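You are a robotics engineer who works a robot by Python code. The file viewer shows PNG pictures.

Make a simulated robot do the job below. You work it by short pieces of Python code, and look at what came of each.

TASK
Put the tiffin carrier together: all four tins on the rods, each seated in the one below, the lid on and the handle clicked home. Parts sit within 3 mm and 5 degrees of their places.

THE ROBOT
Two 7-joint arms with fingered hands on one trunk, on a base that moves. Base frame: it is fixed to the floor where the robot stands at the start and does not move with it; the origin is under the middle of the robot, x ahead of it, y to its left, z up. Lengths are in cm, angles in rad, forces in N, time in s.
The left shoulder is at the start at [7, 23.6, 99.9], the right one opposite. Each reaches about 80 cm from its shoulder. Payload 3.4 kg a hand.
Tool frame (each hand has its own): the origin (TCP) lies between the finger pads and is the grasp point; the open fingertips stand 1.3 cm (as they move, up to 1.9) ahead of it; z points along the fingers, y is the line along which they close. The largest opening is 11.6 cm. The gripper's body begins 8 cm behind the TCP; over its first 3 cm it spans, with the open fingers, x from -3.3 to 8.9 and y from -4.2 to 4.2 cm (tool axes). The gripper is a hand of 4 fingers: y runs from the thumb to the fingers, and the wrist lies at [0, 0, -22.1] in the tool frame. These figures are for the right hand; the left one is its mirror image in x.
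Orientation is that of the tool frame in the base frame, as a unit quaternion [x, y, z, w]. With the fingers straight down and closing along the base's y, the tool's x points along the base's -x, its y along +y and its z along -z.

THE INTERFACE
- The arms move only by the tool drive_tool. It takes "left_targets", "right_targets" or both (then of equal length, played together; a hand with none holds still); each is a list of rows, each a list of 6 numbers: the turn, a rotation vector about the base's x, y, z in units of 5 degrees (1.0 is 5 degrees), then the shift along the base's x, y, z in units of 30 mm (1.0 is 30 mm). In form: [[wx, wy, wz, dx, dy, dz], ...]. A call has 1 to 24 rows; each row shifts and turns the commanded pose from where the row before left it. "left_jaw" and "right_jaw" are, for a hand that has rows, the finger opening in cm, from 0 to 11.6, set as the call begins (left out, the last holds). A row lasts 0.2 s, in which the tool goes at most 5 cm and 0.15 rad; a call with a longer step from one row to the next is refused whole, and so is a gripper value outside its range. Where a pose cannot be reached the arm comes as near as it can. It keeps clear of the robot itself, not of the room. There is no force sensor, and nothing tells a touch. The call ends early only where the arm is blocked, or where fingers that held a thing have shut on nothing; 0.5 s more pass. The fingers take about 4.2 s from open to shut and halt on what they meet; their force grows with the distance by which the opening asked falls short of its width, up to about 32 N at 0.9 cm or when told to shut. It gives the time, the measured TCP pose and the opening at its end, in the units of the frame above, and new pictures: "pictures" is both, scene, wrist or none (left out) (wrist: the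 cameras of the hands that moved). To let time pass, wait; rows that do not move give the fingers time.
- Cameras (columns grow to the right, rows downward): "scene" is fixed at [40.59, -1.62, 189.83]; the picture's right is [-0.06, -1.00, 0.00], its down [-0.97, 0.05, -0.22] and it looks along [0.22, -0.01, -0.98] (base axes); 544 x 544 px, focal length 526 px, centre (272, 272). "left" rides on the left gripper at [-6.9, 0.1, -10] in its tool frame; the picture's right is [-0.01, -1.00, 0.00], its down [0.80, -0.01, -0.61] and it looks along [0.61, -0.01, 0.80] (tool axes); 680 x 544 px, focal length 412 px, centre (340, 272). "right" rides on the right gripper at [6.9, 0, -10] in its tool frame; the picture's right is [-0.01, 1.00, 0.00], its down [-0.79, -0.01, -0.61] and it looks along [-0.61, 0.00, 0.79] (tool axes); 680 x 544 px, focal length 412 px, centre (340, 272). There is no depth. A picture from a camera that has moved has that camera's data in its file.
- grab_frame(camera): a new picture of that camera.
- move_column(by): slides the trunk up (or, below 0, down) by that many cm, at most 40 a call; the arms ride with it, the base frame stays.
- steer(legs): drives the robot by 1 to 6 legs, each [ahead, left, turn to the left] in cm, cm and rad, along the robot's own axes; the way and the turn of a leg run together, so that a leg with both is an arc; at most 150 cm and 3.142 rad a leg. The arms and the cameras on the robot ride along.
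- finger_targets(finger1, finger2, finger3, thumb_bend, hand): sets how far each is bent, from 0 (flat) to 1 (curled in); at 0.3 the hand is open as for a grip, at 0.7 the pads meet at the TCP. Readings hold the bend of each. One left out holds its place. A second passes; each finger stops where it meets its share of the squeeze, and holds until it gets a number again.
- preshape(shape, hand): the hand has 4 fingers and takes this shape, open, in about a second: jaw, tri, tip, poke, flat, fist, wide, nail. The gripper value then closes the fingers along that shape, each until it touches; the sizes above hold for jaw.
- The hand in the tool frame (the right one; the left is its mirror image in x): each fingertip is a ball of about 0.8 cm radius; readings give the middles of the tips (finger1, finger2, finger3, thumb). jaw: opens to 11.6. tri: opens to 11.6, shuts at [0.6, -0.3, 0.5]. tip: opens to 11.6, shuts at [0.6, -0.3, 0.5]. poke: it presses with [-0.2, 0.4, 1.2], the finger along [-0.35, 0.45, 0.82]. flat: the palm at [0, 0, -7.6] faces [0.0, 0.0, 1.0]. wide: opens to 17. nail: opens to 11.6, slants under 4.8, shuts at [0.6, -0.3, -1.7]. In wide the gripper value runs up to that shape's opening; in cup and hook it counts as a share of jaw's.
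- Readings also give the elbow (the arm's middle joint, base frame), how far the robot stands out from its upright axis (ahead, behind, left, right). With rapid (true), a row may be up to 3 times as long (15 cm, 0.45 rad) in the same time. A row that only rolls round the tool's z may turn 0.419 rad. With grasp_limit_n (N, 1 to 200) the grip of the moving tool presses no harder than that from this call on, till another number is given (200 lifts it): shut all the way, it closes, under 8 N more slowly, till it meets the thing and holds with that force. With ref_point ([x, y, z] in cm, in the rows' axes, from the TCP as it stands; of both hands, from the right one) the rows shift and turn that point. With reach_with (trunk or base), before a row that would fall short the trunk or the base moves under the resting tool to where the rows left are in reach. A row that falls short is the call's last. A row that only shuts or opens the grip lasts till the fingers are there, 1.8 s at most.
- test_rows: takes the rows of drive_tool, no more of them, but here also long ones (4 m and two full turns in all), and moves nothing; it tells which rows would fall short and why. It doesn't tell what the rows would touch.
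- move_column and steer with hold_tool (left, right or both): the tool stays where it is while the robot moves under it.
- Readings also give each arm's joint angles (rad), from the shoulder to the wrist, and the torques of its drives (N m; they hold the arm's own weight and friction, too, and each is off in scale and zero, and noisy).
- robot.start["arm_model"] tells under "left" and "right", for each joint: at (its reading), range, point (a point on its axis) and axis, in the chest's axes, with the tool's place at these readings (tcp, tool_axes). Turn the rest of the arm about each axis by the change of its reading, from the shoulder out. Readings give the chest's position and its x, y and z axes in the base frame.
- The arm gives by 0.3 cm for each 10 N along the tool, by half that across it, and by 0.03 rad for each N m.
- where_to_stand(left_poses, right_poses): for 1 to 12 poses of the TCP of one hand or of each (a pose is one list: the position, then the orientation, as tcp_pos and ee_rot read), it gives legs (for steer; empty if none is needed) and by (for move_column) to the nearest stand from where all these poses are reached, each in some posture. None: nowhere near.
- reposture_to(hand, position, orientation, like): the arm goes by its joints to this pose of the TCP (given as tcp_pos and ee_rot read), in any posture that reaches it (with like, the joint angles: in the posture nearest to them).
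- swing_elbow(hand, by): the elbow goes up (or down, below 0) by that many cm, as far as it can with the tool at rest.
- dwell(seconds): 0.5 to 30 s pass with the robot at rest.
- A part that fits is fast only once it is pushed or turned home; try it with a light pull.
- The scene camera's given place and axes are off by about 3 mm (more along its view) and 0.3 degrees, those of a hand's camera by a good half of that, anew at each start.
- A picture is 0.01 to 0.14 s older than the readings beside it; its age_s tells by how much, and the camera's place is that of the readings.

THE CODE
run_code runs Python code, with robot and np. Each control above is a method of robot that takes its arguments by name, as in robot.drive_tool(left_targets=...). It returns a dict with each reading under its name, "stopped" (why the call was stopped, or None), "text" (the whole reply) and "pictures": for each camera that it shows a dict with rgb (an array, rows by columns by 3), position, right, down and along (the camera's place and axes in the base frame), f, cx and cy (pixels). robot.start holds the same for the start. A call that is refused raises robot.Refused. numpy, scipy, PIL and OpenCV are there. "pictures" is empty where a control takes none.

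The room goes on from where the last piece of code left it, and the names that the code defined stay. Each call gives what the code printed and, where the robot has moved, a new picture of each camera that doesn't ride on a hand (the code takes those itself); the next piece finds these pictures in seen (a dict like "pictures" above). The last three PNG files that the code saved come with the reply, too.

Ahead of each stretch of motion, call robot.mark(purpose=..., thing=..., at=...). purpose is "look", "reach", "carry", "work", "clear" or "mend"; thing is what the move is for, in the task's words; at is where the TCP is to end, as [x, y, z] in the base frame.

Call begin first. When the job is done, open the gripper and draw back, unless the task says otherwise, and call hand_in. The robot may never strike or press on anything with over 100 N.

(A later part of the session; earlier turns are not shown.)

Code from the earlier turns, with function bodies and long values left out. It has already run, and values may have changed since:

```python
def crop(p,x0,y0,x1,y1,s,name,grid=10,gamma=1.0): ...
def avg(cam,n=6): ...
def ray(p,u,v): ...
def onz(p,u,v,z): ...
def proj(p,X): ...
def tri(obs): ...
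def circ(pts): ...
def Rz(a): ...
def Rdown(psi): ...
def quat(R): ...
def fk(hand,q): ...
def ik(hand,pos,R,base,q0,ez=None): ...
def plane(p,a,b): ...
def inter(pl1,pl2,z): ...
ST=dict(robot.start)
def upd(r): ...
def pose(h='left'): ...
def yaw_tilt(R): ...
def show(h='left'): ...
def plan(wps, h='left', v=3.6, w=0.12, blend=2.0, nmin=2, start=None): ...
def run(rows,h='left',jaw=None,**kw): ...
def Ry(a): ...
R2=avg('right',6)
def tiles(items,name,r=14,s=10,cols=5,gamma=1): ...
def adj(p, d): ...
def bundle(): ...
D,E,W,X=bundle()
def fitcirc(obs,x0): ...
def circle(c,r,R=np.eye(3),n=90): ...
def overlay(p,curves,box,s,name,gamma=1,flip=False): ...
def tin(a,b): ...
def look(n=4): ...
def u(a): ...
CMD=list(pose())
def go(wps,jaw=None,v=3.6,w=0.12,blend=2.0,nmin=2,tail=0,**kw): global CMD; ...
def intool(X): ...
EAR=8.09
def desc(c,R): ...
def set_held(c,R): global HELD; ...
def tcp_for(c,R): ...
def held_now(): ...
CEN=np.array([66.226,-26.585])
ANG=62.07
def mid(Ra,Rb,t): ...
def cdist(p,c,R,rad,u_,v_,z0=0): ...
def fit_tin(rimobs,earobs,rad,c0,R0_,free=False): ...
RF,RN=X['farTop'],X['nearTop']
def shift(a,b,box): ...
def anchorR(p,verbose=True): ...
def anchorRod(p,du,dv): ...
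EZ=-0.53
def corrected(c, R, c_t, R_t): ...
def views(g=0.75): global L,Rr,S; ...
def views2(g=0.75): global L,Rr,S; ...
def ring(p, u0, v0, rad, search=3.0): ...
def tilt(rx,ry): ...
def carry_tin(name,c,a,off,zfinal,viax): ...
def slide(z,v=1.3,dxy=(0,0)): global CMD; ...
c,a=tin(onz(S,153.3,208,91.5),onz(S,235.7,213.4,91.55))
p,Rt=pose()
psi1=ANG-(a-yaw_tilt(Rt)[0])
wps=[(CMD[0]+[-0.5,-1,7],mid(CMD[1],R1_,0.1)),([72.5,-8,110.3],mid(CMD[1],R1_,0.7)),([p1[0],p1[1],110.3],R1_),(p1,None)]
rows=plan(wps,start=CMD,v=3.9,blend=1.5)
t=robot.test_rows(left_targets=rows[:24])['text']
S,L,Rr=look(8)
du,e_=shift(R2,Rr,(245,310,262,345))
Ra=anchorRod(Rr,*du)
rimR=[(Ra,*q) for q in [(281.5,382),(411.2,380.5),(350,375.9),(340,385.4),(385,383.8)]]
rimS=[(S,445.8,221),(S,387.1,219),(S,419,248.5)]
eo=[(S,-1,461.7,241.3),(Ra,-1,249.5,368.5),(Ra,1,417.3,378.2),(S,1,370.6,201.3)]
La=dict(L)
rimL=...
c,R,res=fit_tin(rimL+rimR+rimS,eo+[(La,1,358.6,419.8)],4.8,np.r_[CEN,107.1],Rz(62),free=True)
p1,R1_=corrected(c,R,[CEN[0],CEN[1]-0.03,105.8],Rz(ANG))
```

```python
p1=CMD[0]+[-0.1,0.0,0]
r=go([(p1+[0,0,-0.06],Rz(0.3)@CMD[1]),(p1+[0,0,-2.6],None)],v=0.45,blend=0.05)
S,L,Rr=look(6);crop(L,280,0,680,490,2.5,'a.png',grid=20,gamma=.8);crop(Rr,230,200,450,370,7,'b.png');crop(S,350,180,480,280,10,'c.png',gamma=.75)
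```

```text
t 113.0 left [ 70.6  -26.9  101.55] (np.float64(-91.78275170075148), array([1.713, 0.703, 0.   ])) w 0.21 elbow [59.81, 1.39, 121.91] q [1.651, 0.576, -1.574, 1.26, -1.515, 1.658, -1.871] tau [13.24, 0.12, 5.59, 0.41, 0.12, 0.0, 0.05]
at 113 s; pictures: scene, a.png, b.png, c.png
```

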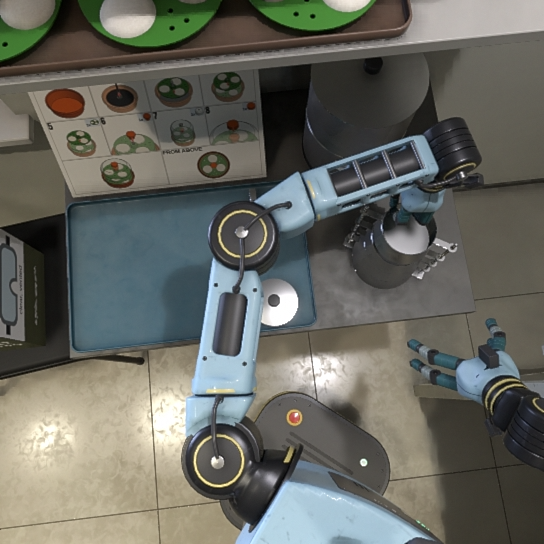

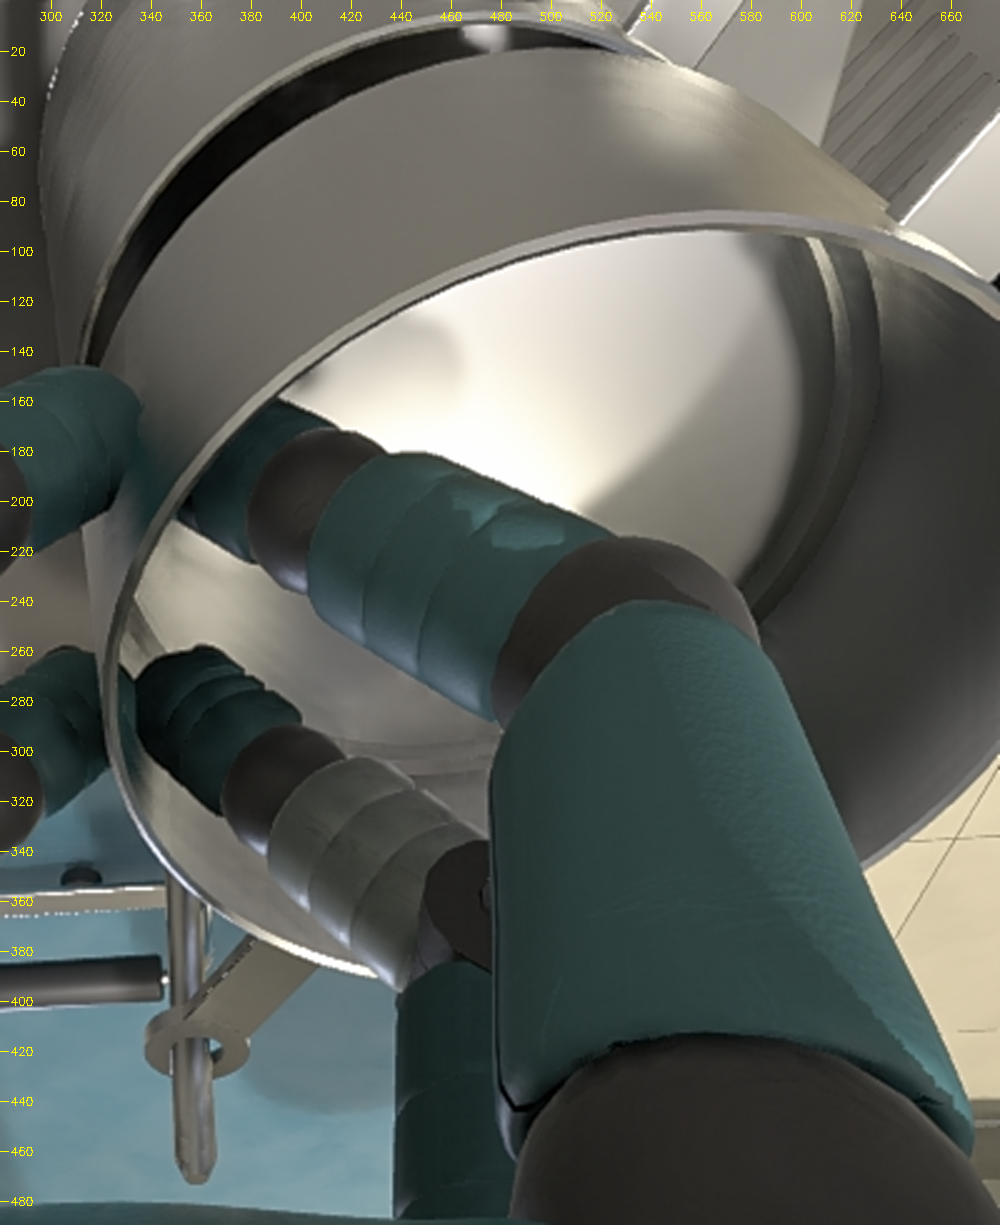

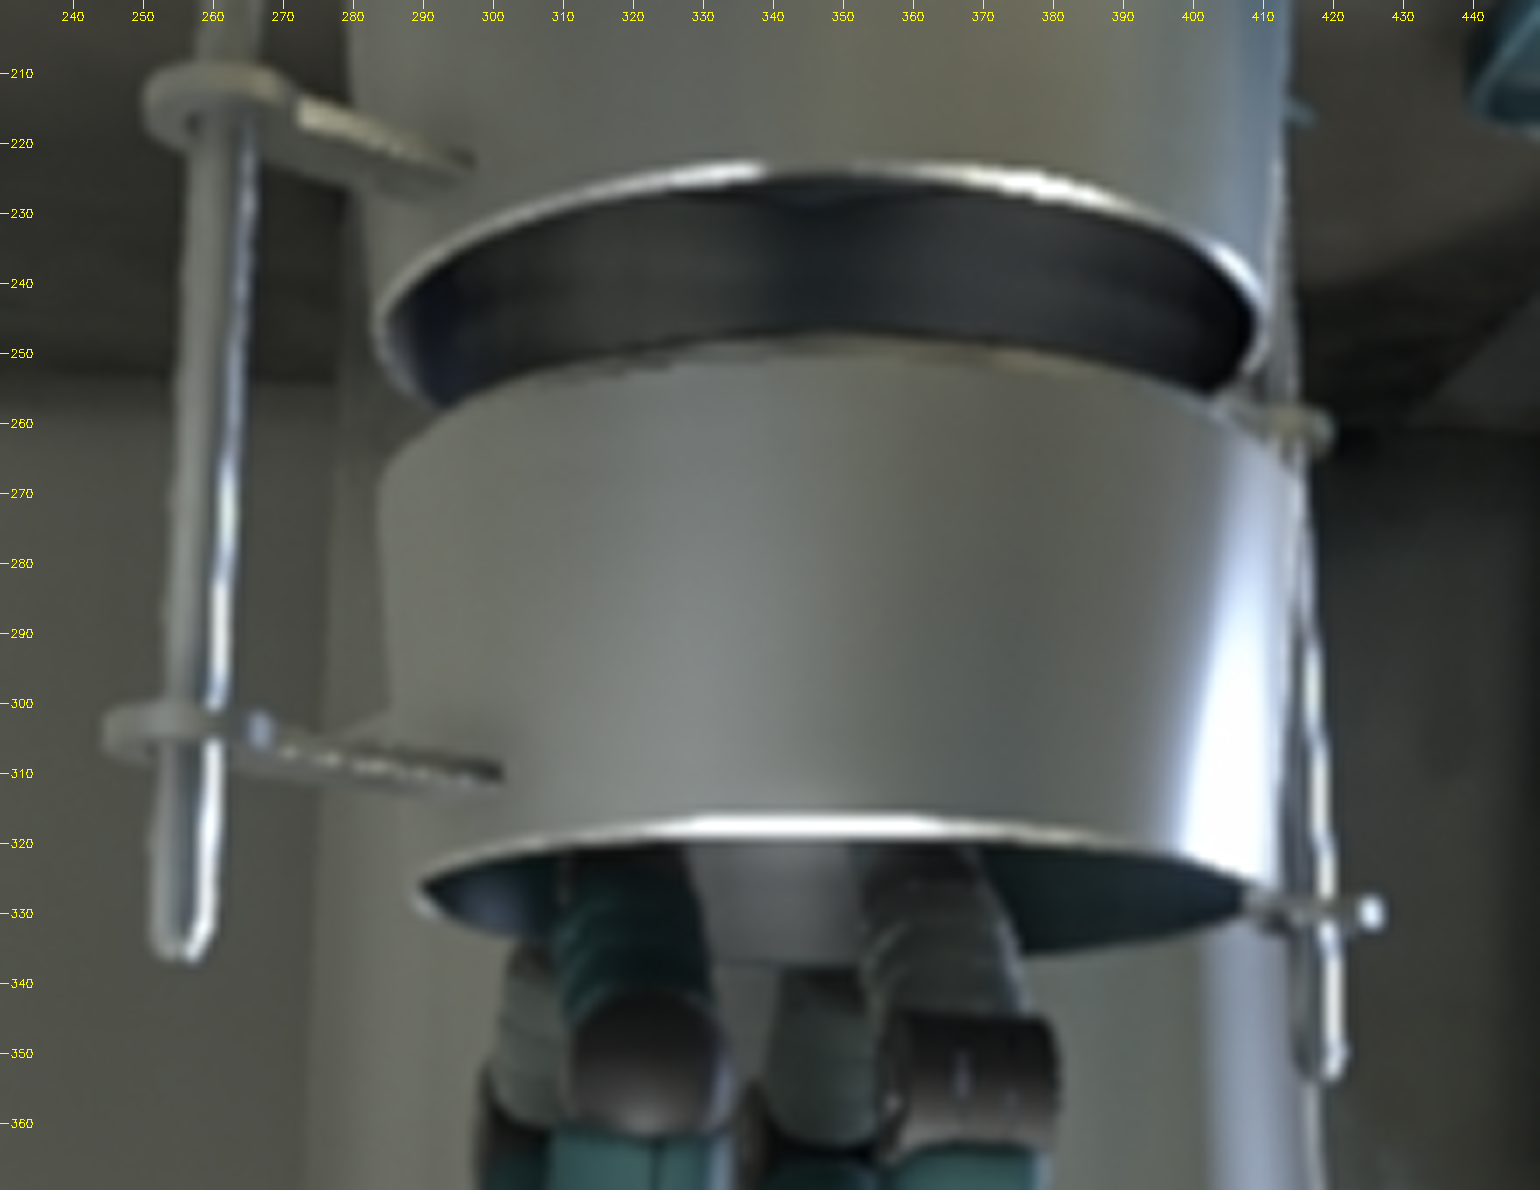

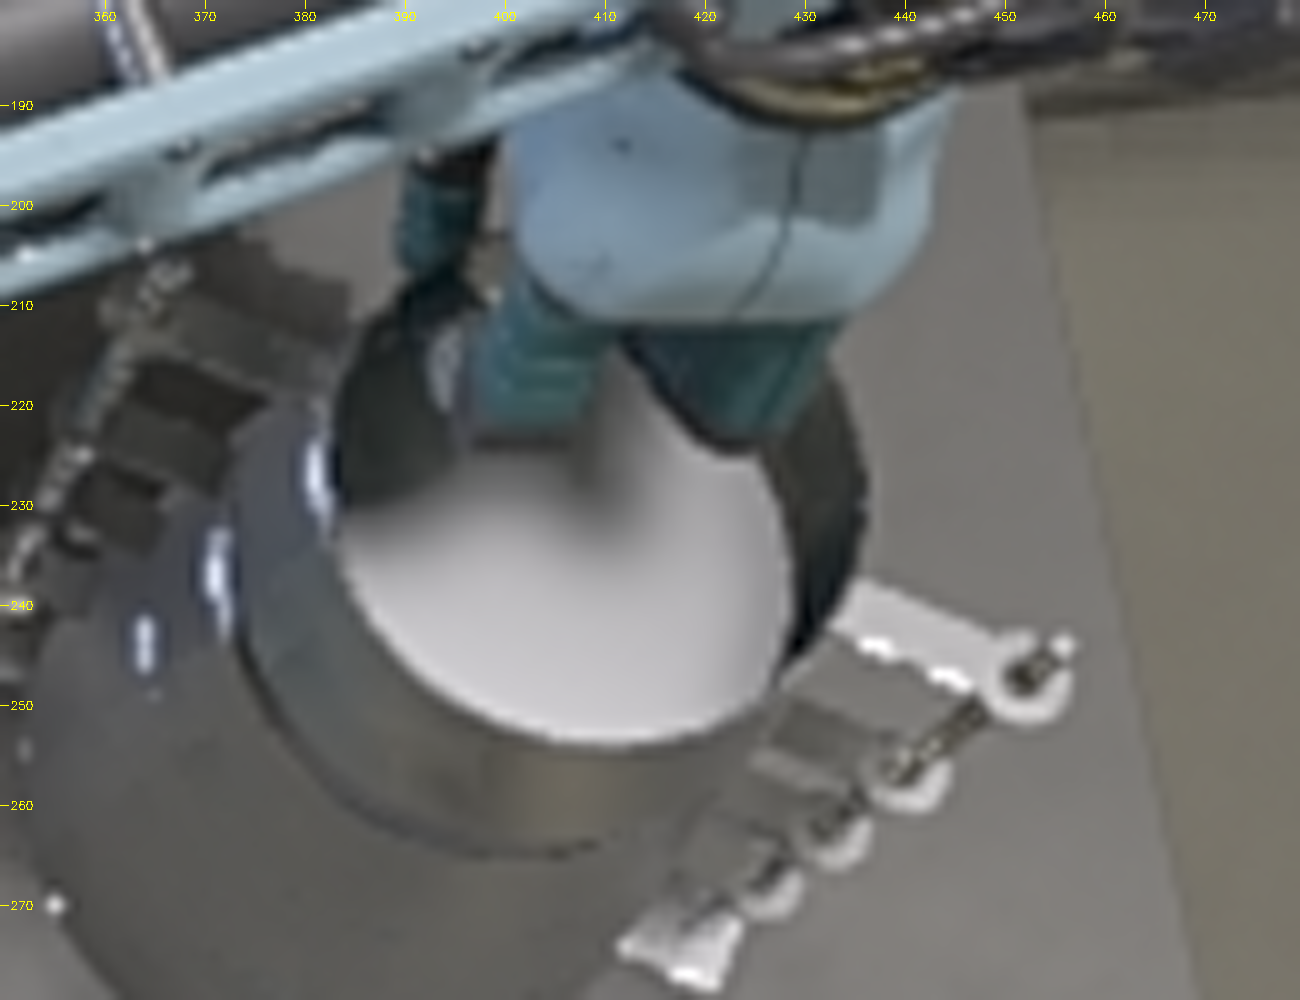

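```python
Ra=anchorRod(Rr,*shift(R2,Rr,(245,318,262,345))[0])
cC,RC_,res=fit_tin([(Ra,*q) for q in [(282.7,247),(410.9,246),(348,222.2),(345,269.8),(300,231),(395,230)]]+[(S,370.1,237),(S,428.6,240),(S,401,265.6)],[(Ra,-1,261.2,215.5),(S,-1,440,256.5),(Ra,1,411.5,262)],5.3,np.r_[CEN,96.4],Rz(62));print(desc(cC,RC_),res.round(1))
cD,RD_,res=fit_tin([(Ra,*q) for q in [(286.7,327),(412.3,327),(348,315.6),(345,337.8),(305,319.3),(390,319),(390,334.8)]]+[(S,380.1,227),(S,436.3,228),(S,411,254.6)],[(Ra,-1,256.7,306),(S,-1,451.9,247),(Ra,1,418.3,332)],4.8,np.r_[CEN,103.1],Rz(62));print(desc(cD,RD_),res.round(1),'shoulder',cD+RD_@[0,0,-4.52])
d=cC-(cD+RD_@[0,0,-4.52]);print(d)
```

```text
(array([ 66.309, -26.652,  96.385]), np.float64(61.69), array([-0.03 ,  0.509, -0.001])) [ 0.7 -0.8 -0.1  2.4 -1.2 -1.   3.3 -0.1 -0.2  0.5  2.1  0.1 -0.4 -0.4  1.  -0.   0.1 -0.1  0.  -0.4]
(array([ 66.2  , -26.551, 103.07 ]), np.float64(62.55), array([0.523, 0.689, 0.001])) [ 1.8  0.5  0.1  0.8 -0.4 -1.  -0.1  1.9 -0.7  0.3  0.4  1.  -0.1  0.1  0.3  0.5  0.1  0.1  0.1  0.4 -0.3] shoulder [ 66.145 -26.51   98.551]
[ 0.164 -0.141 -2.166]
at 113 s; pictures: none, as the robot has not moved
```

```python
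p1=CMD[0]+[0.09,-0.1,0];R1_=tilt(-0.3,-0.3)@Rz(-0.3)@CMD[1]
robot.mark(purpose='carry',thing='smallest tin',at=(p1+[0,0,-2.17]).tolist())
r=go([(p1+[0,0,-0.6],R1_),(p1+[0,0,-2.17],None)],v=0.45,blend=0.1)
S,L,Rr=look(6);crop(L,280,0,680,490,2.5,'a.png',grid=20,gamma=.8);crop(Rr,230,200,450,370,7,'b.png')
```

```text
t 114.9 left [ 70.7  -26.97  99.41] (np.float64(-91.9447902146809), array([1.469, 0.623, 0.   ])) w 0.25 elbow [59.93, 1.29, 120.93] q [1.618, 0.574, -1.587, 1.26, -1.536, 1.618, -1.874] tau [11.36, -0.42, 4.67, 0.13, 0.44, 0.0, -0.06]
at 115 s; pictures: scene, a.png, b.png
```

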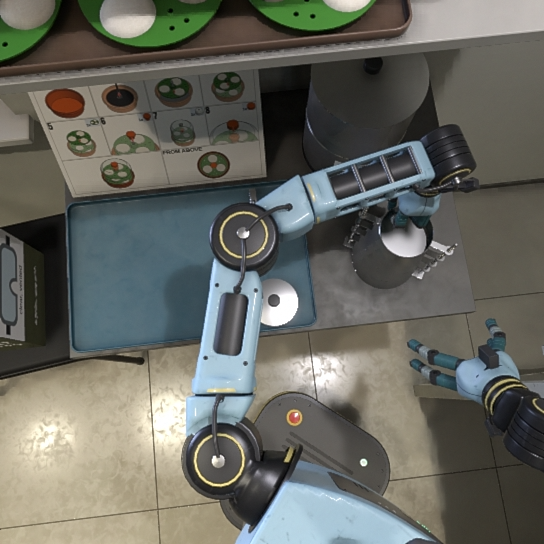

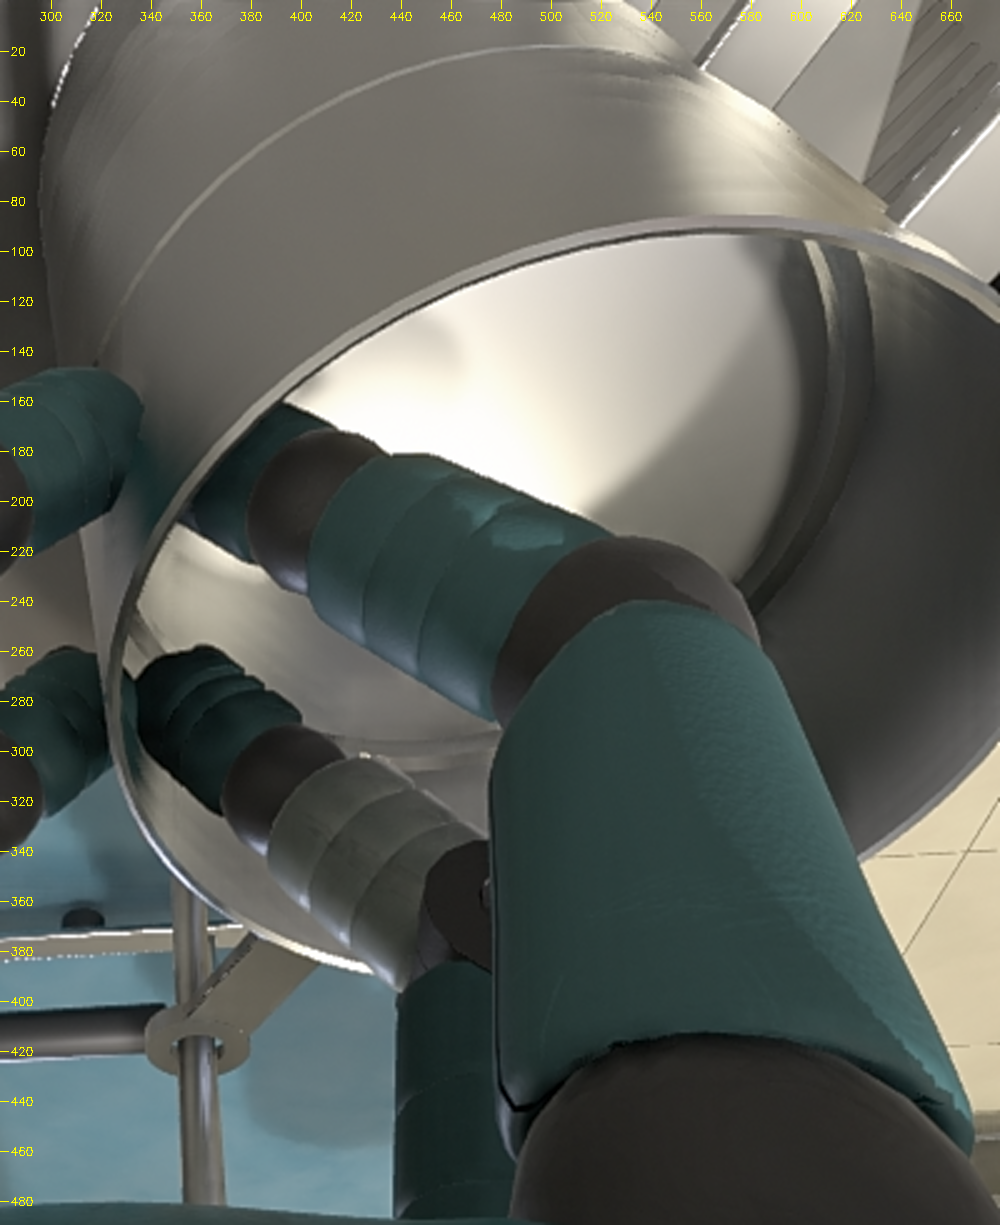

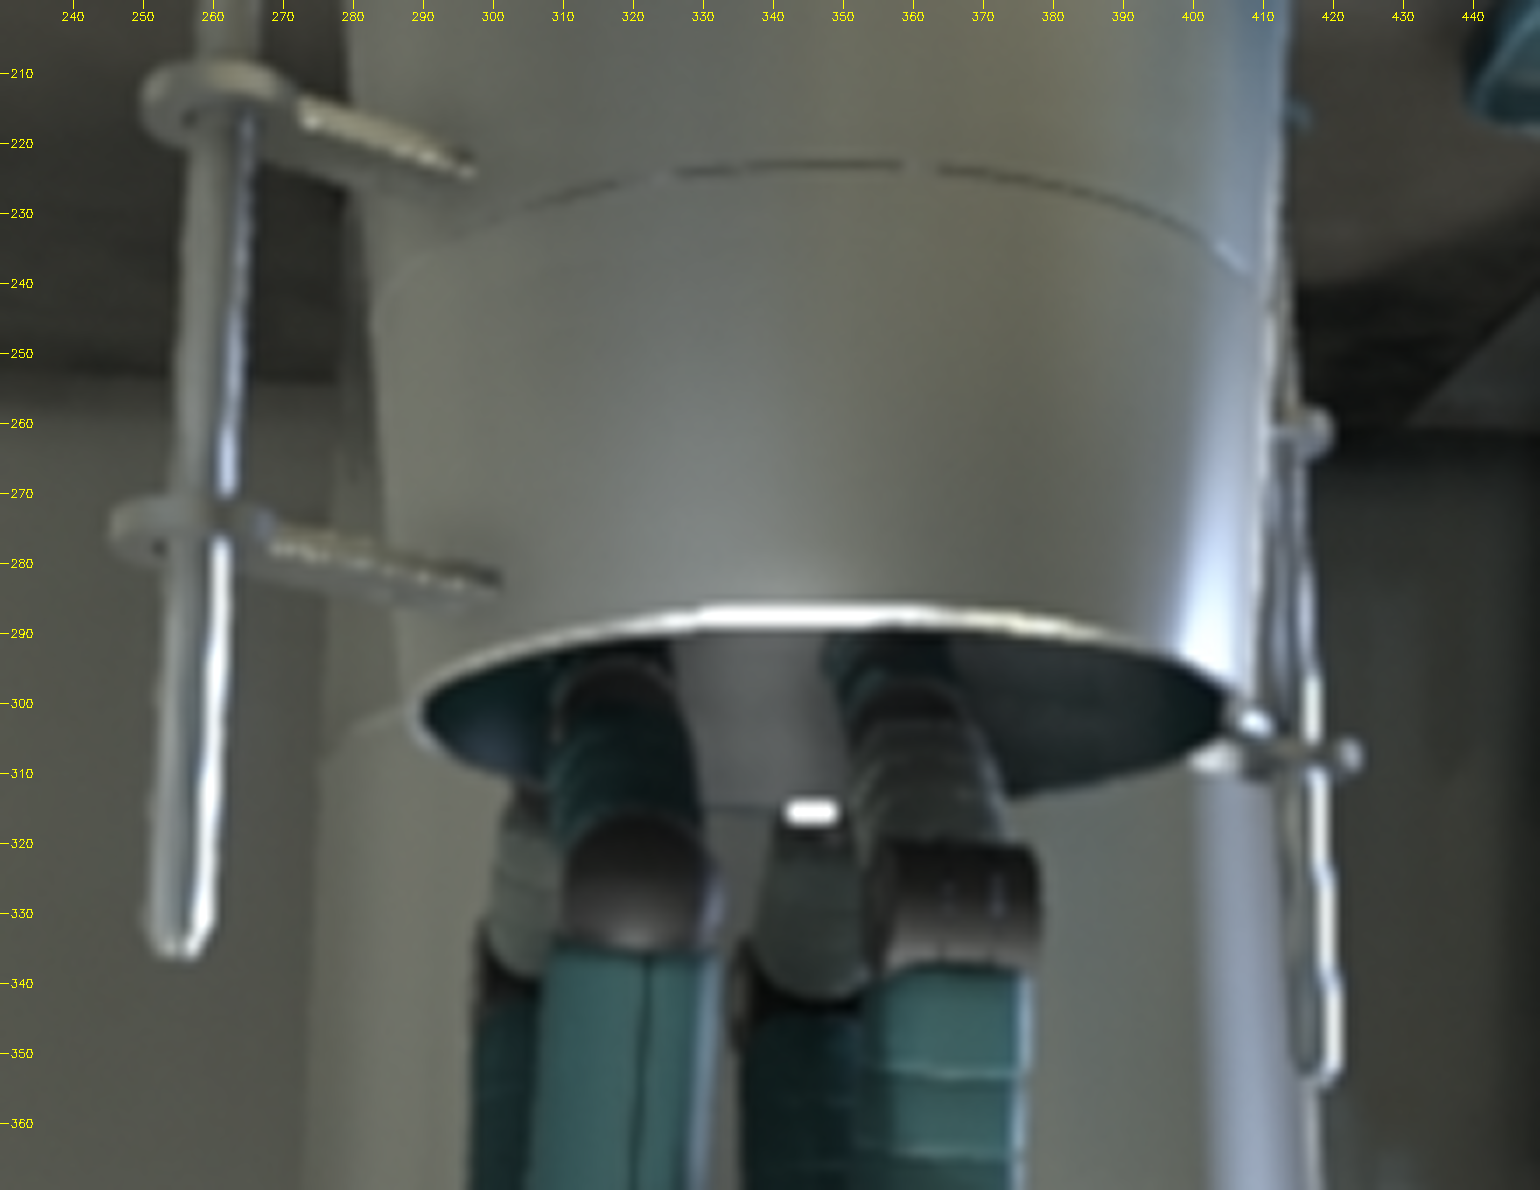

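```python
robot.mark(purpose='clear',thing='smallest tin',at=[CMD[0][0],CMD[0][1],107.6])
r=run([[0]*6],jaw=4.4)
r=go([([CMD[0][0],CMD[0][1],107.6],None)],v=3.5)
S,L,Rr=look(6);RD=Rr;SD=S;LD=L
o=[(W['R2'],*q) for q in [(571,101),(603,123.5),(670,37),(620,54),(660,109)]]+[(W['R1'],*q) for q in [(169,28),(128,63),(40,33)]]+[(W['R0'],*q) for q in [(432,252),(481,212),(515,240),(465,280)]]+[(W['S0'],*q) for q in [(249.7,302),(273.5,278),(298,302),(274,325.8)]]
print('lid edge',fitcirc(o,[58,-3,83,4.9]))
o=[(W['R1'],*q) for q in [(64.5,24),(76,15.5),(107,37),(95,46)]]+[(W['R2'],*q) for q in [(625,110),(633,116.5),(660,101),(650,97)]]+[(W['S0'],*q) for q in [(267.5,300),(273.5,293.5),(279.5,300)]]
print('knob top',fitcirc(o,[58,-3,85,1.2]))
k=np.array([57.98,-2.92,0])
cs=[circle(k+[0,0,85.1],1.24,n=30),circle(k+[0,0,84.1],1.24,n=30),circle(k+[0,0,83.6],0.8,n=30)]
overlay(W['R2'],cs,(560,30,680,130),10,'c.png')
crop(L,0,0,680,544,2,'a.png',grid=20);crop(Rr,200,20,500,370,4,'b.png',grid=20)
```

```text
t 116.2 left [ 70.64 -26.99  99.3 ] (np.float64(-92.10682095084981), array([1.391, 0.704, 0.   ])) w 4.35 elbow [59.83, 1.1, 121.23] q [1.616, 0.576, -1.587, 1.265, -1.536, 1.616, -1.874] tau [13.2, -0.66, 5.15, -0.51, 0.12, -0.05, 0.07]
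t 117.8 left [ 70.71 -26.89 107.76] (np.float64(-92.10682095084981), array([1.391, 0.704, 0.   ])) w 4.36 elbow [59.37, 0.59, 124.06] q [1.745, 0.545, -1.525, 1.196, -1.478, 1.777, -1.899] tau [13.42, -1.48, 5.22, -0.57, 0.08, 0.07, 0.1]
lid edge (array([57.83 , -3.046, 83.184,  4.957]), np.float64(0.31223162343882116))
knob top (array([58.004, -2.89 , 85.161,  1.206]), np.float64(0.06973745924869257))
at 118 s; pictures: scene, c.png, a.png, b.png
```

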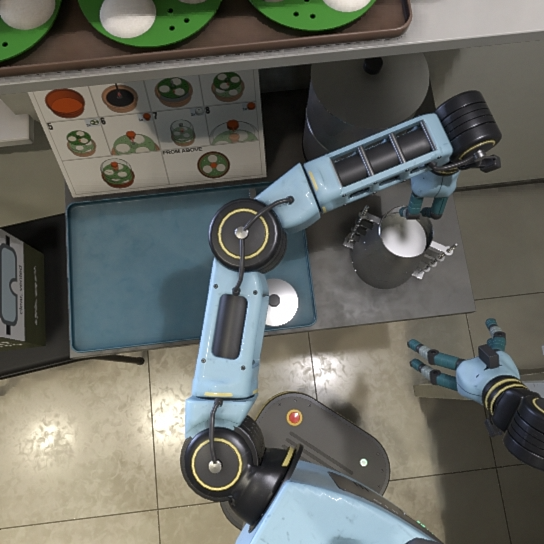

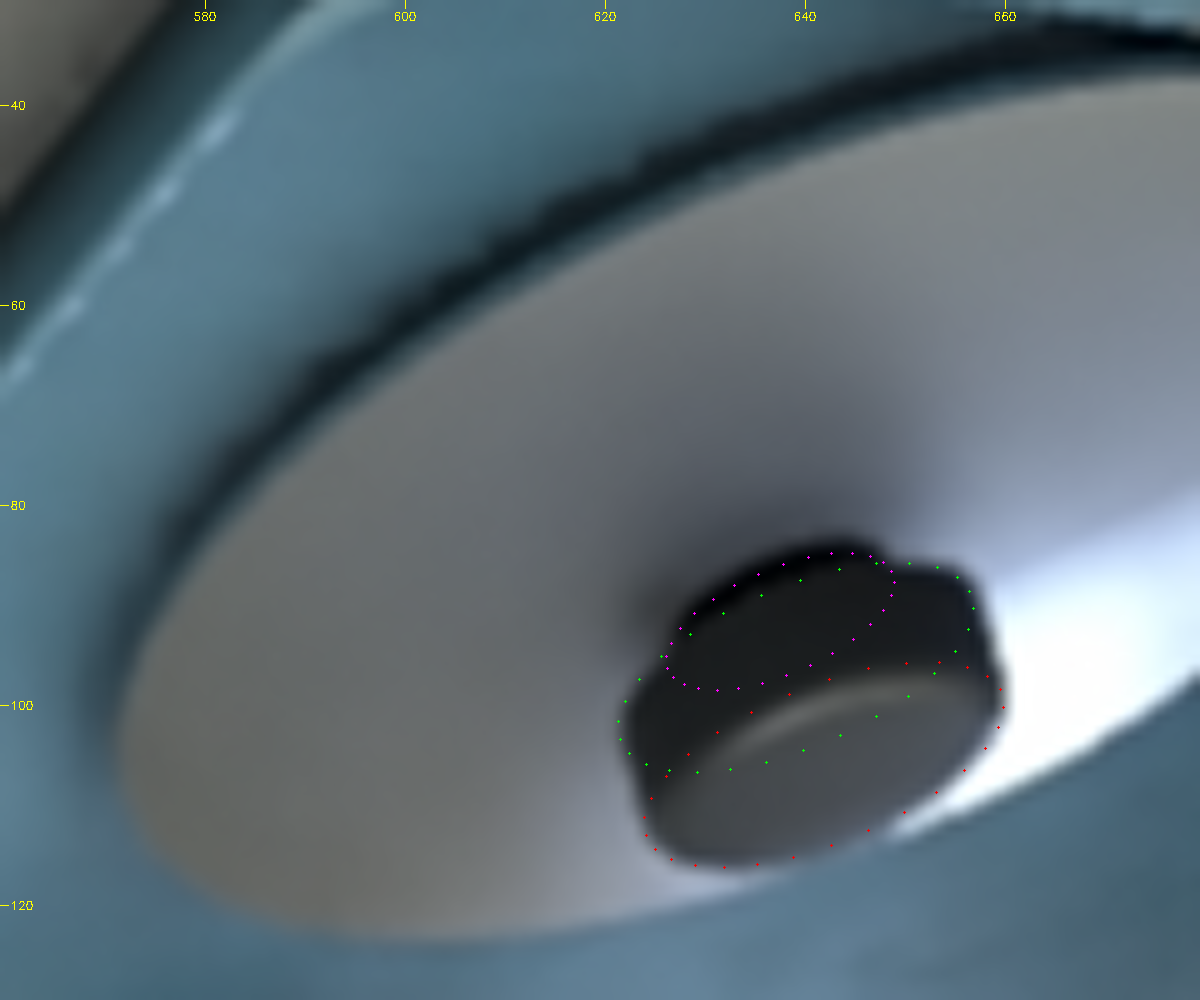

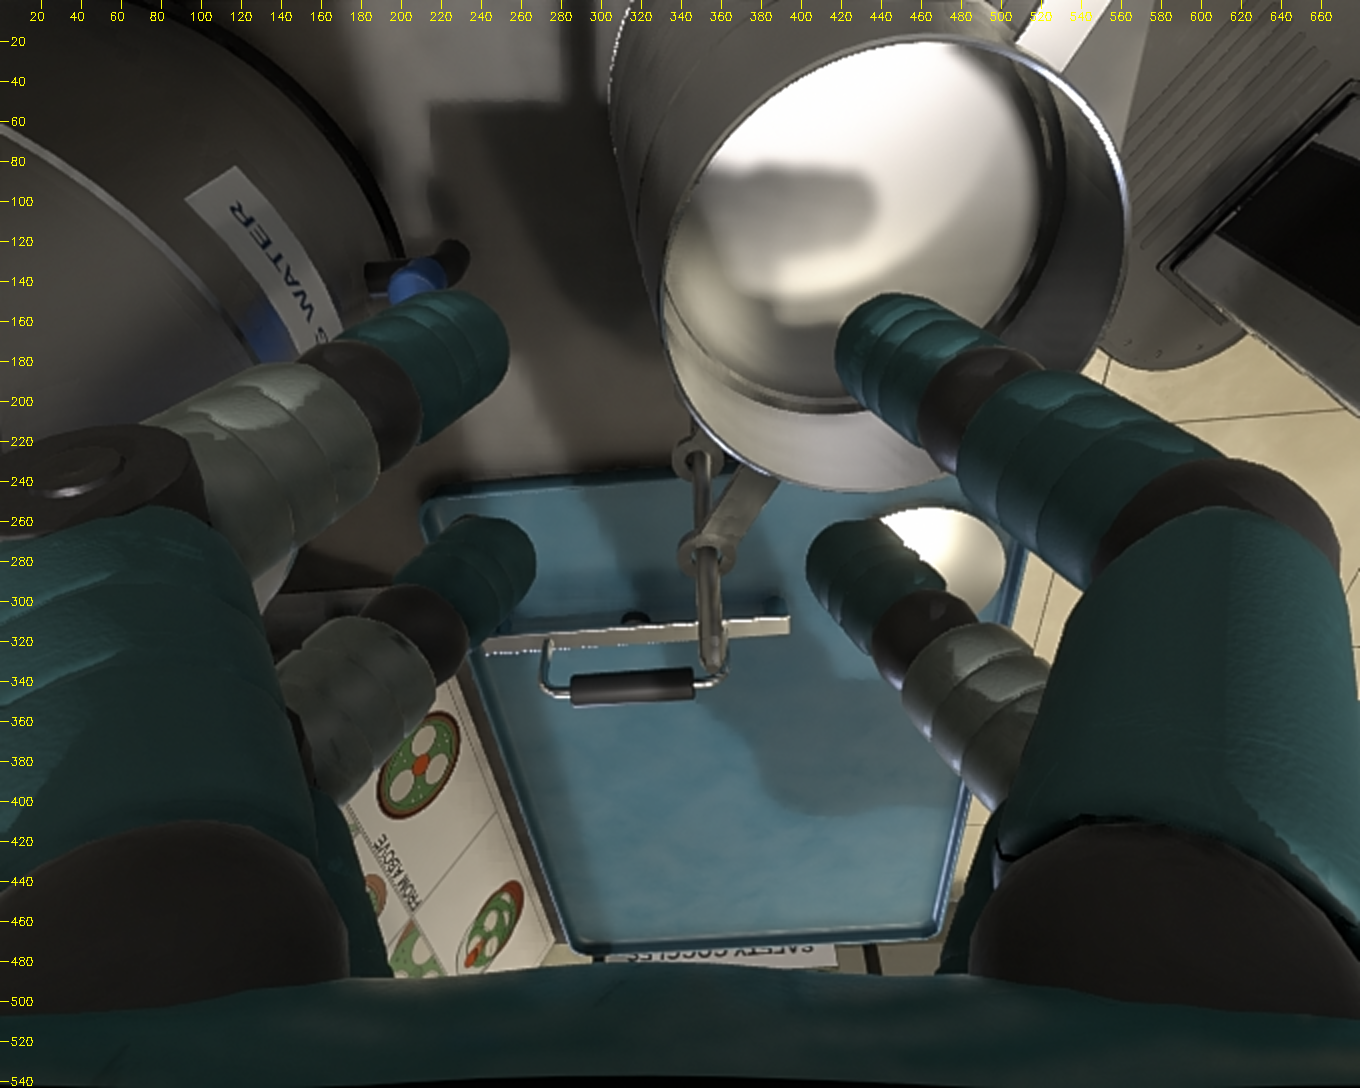

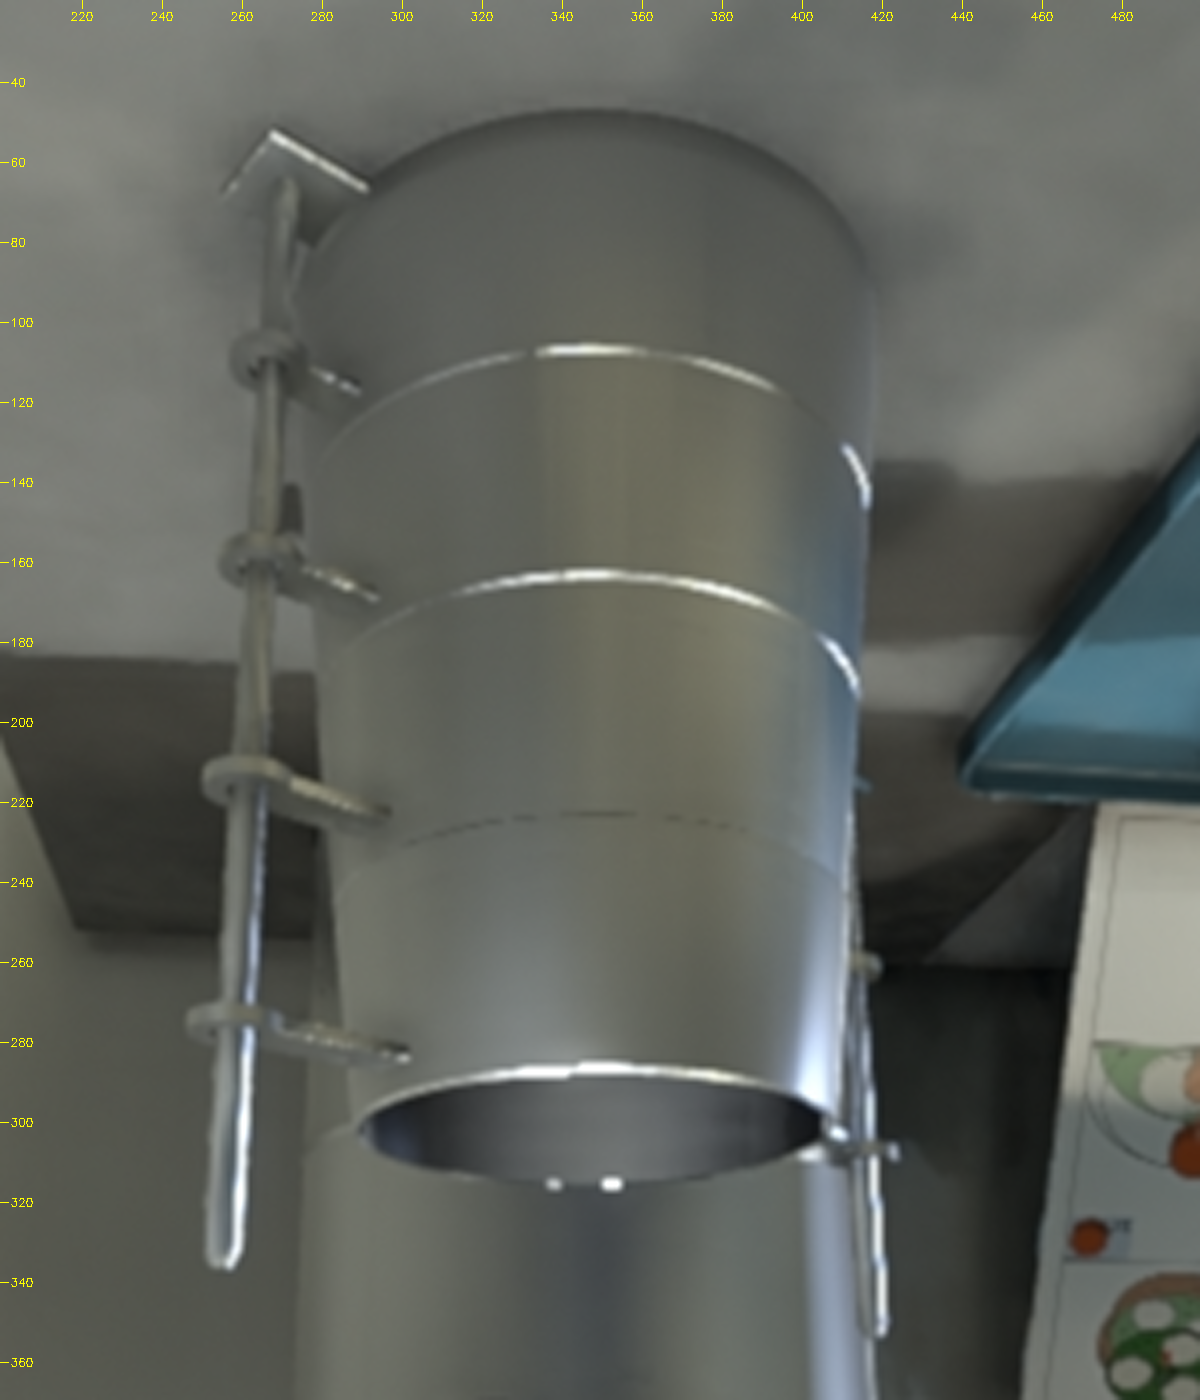

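```python
psi=-60;Rg=Rdown(psi);K=np.array([57.98,-2.92,85.12]);g=np.r_[K[:2],85.05]-1.87*u(psi);print(g)
wps=[([64.5,-14,107],mid(CMD[1],Rg,.4)),([g[0]+0.3,g[1]-0.6,92],Rg),([g[0],g[1],88],None)]
rows=plan(wps+[(g,None)],start=CMD,v=4.0);print(len(rows));t=robot.test_rows(left_targets=rows)['text'];print(t)
if 'fall short' not in t:
    robot.mark(purpose='reach',thing='lid',at=g.tolist())
    r=go(wps,v=4.0);print(ST['left_fingertips'])
    S,L,Rr=look();overlay(L,[circle(K,1.2),circle([*K[:2],83.0],4.9)],(0,0,680,544),2,'a.png');crop(Rr,500,20,680,200,5,'b.png')
```

```text
[57.045 -1.301 85.05 ]
13
every row is in reach
left fingertips at the last pose, as now bent (base frame): [[60.6, -1.4, 84.7], [58.7, 1.9, 84.7], [53.5, -1.1, 84.7], [55.4, -4.4, 84.6]]
t 121.4 left [57.12 -1.22 88.05] (np.float64(-60.15805173827648), array([ 0.099, -0.057, -0.   ])) w 4.36 elbow [49.14, 26.94, 119.09] q [1.37, 1.63, -1.752, 2.381, -1.848, 1.304, -1.216] tau [4.13, 1.51, 4.63, 1.17, 0.06, 0.03, 0.13]
[[-2.0, 3.02, 0.42], [1.87, 3.02, 0.42], [1.95, -2.98, 0.44], [-1.92, -2.95, 0.52]]
at 121 s; pictures: scene, a.png, b.png
```

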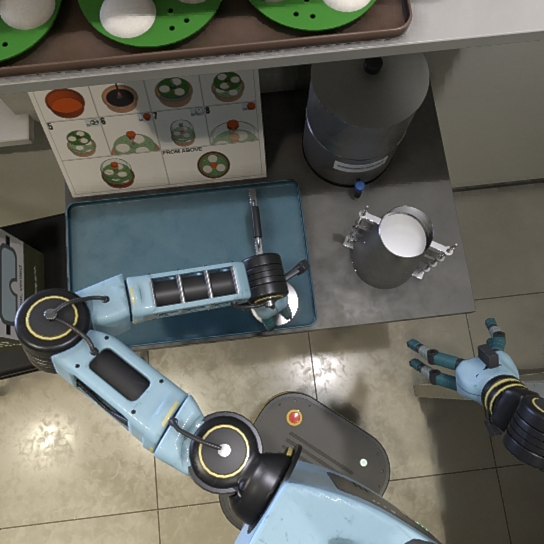

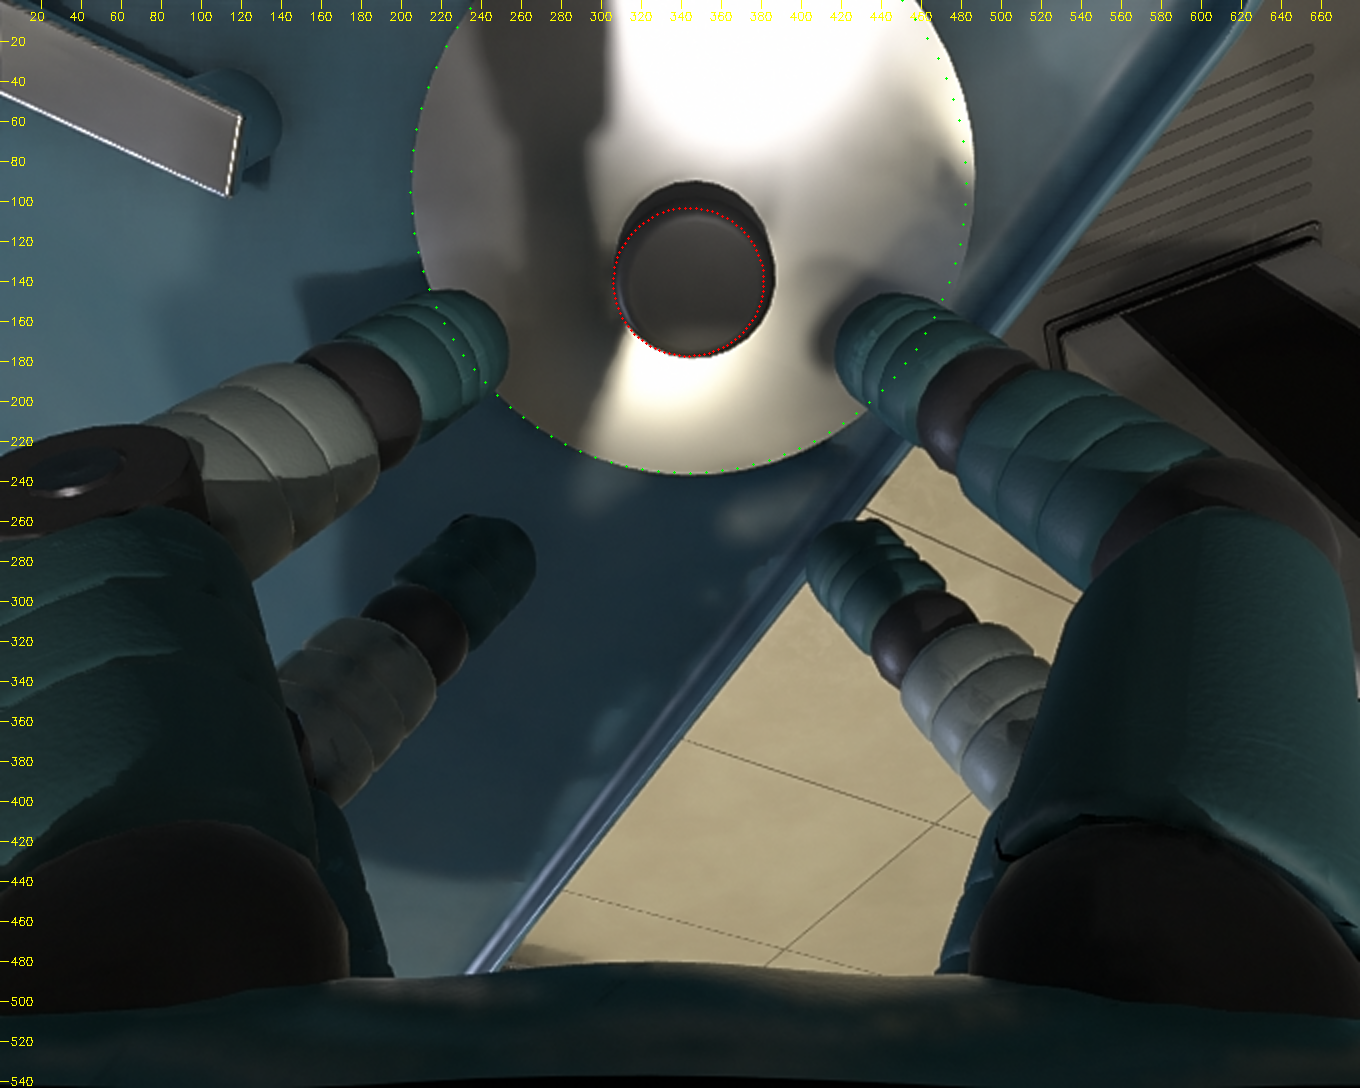

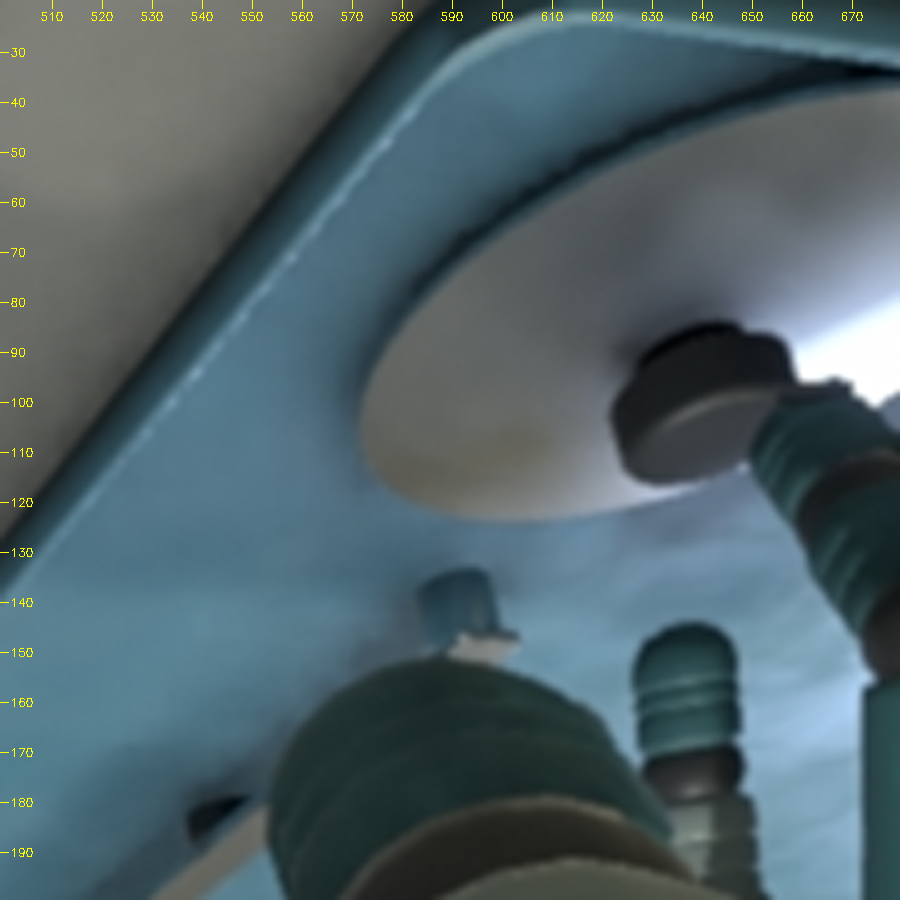

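```python
p,Rt=pose()
tips=np.array([[-1.9,3.0,0.47],[1.9,3.0,.47],[1.9,-3.0,.47],[-1.9,-3.0,.47]])
print(proj(L,p+tips@Rt.T),'cam in tool',intool(L['position']))
def sphere_outline(cam,c,r):
    d=c-cam['position'];D_=np.linalg.norm(d);d/=D_;a=np.cross(d,[0,0,1.]);a/=np.linalg.norm(a);b=np.cross(d,a)
    return circle(c-d*r*r/D_,r*np.sqrt(1-r*r/D_**2),np.stack([a,b,d],1),50)
overlay(L,[sphere_outline(L,p+Rt@t,0.8) for t in tips],(170,80,500,330),4,'a.png',gamma=.7)
print(intool(onz(L,346.5,140,85.12)),intool(K))
```

```text
[[230.321 174.336]
 [247.813 282.706]
 [430.349 284.34 ]
 [450.545 176.618]] cam in tool [ -6.672   0.066 -10.02 ]
[-1.992 -0.189  2.928] [-1.905 -0.105  2.928]
at 121 s; pictures: a.png
```

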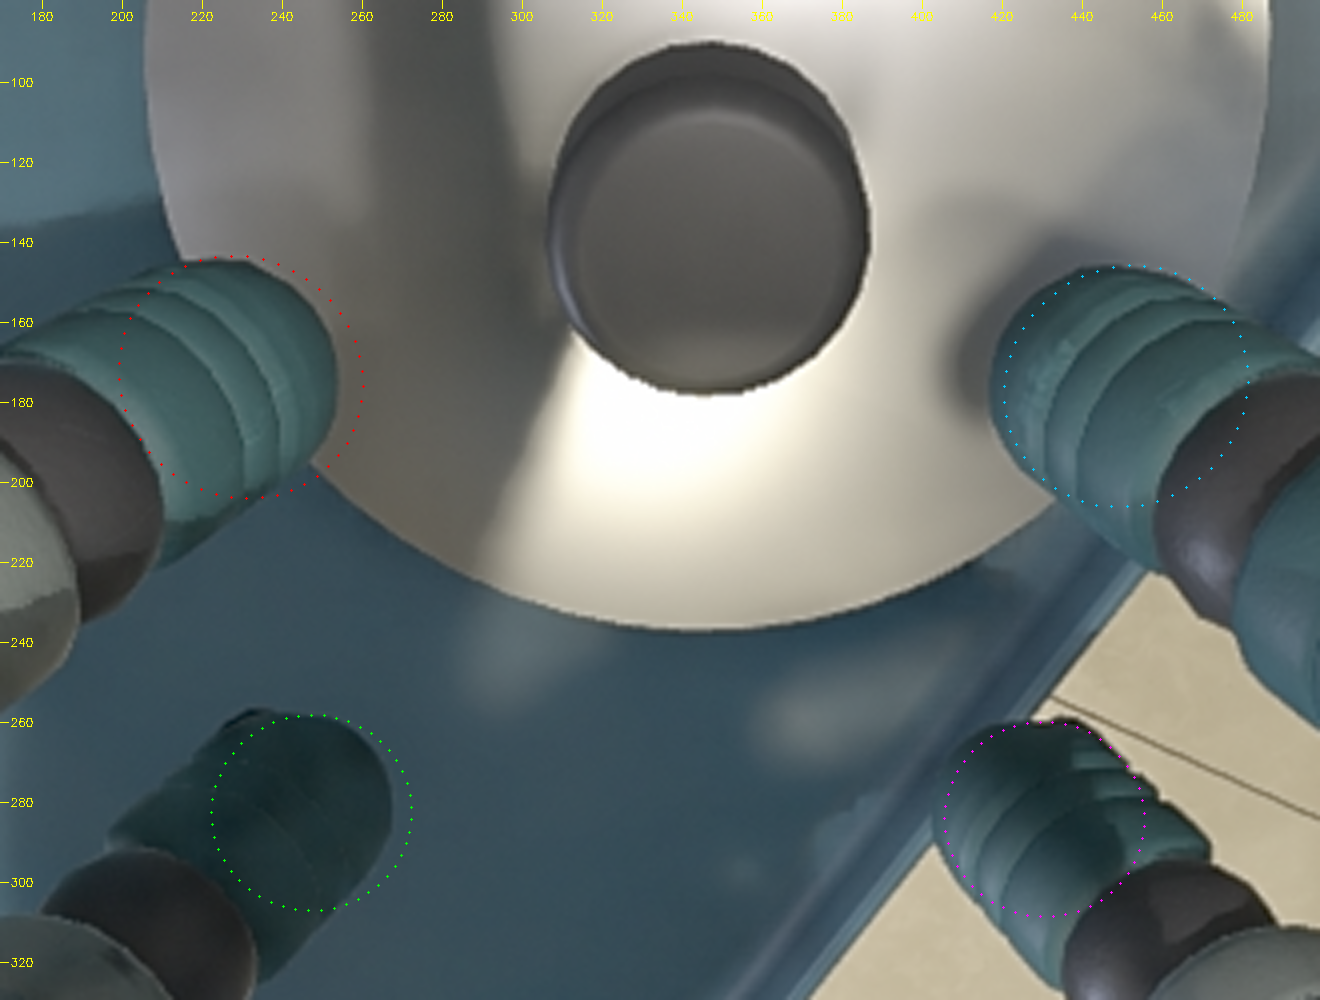

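```python
g=g+Rg@[-0.05,-0.24,0]
robot.mark(purpose='reach',thing='lid',at=g.tolist())
r=go([(g,None)],v=1.5)
S,L,Rr=look();crop(L,130,0,550,340,3,'a.png',grid=20,gamma=.8);crop(Rr,560,20,680,160,6,'b.png')
```

```text
t 122.8 left [56.83 -1.32 85.2 ] (np.float64(-60.15805173827648), array([ 0.099, -0.057, -0.   ])) w 4.36 elbow [50.05, 26.18, 118.65] q [1.309, 1.585, -1.796, 2.344, -1.925, 1.229, -1.182] tau [3.46, 1.4, 4.18, 1.41, 0.04, -0.06, 0.06]
at 123 s; pictures: scene, a.png, b.png
```

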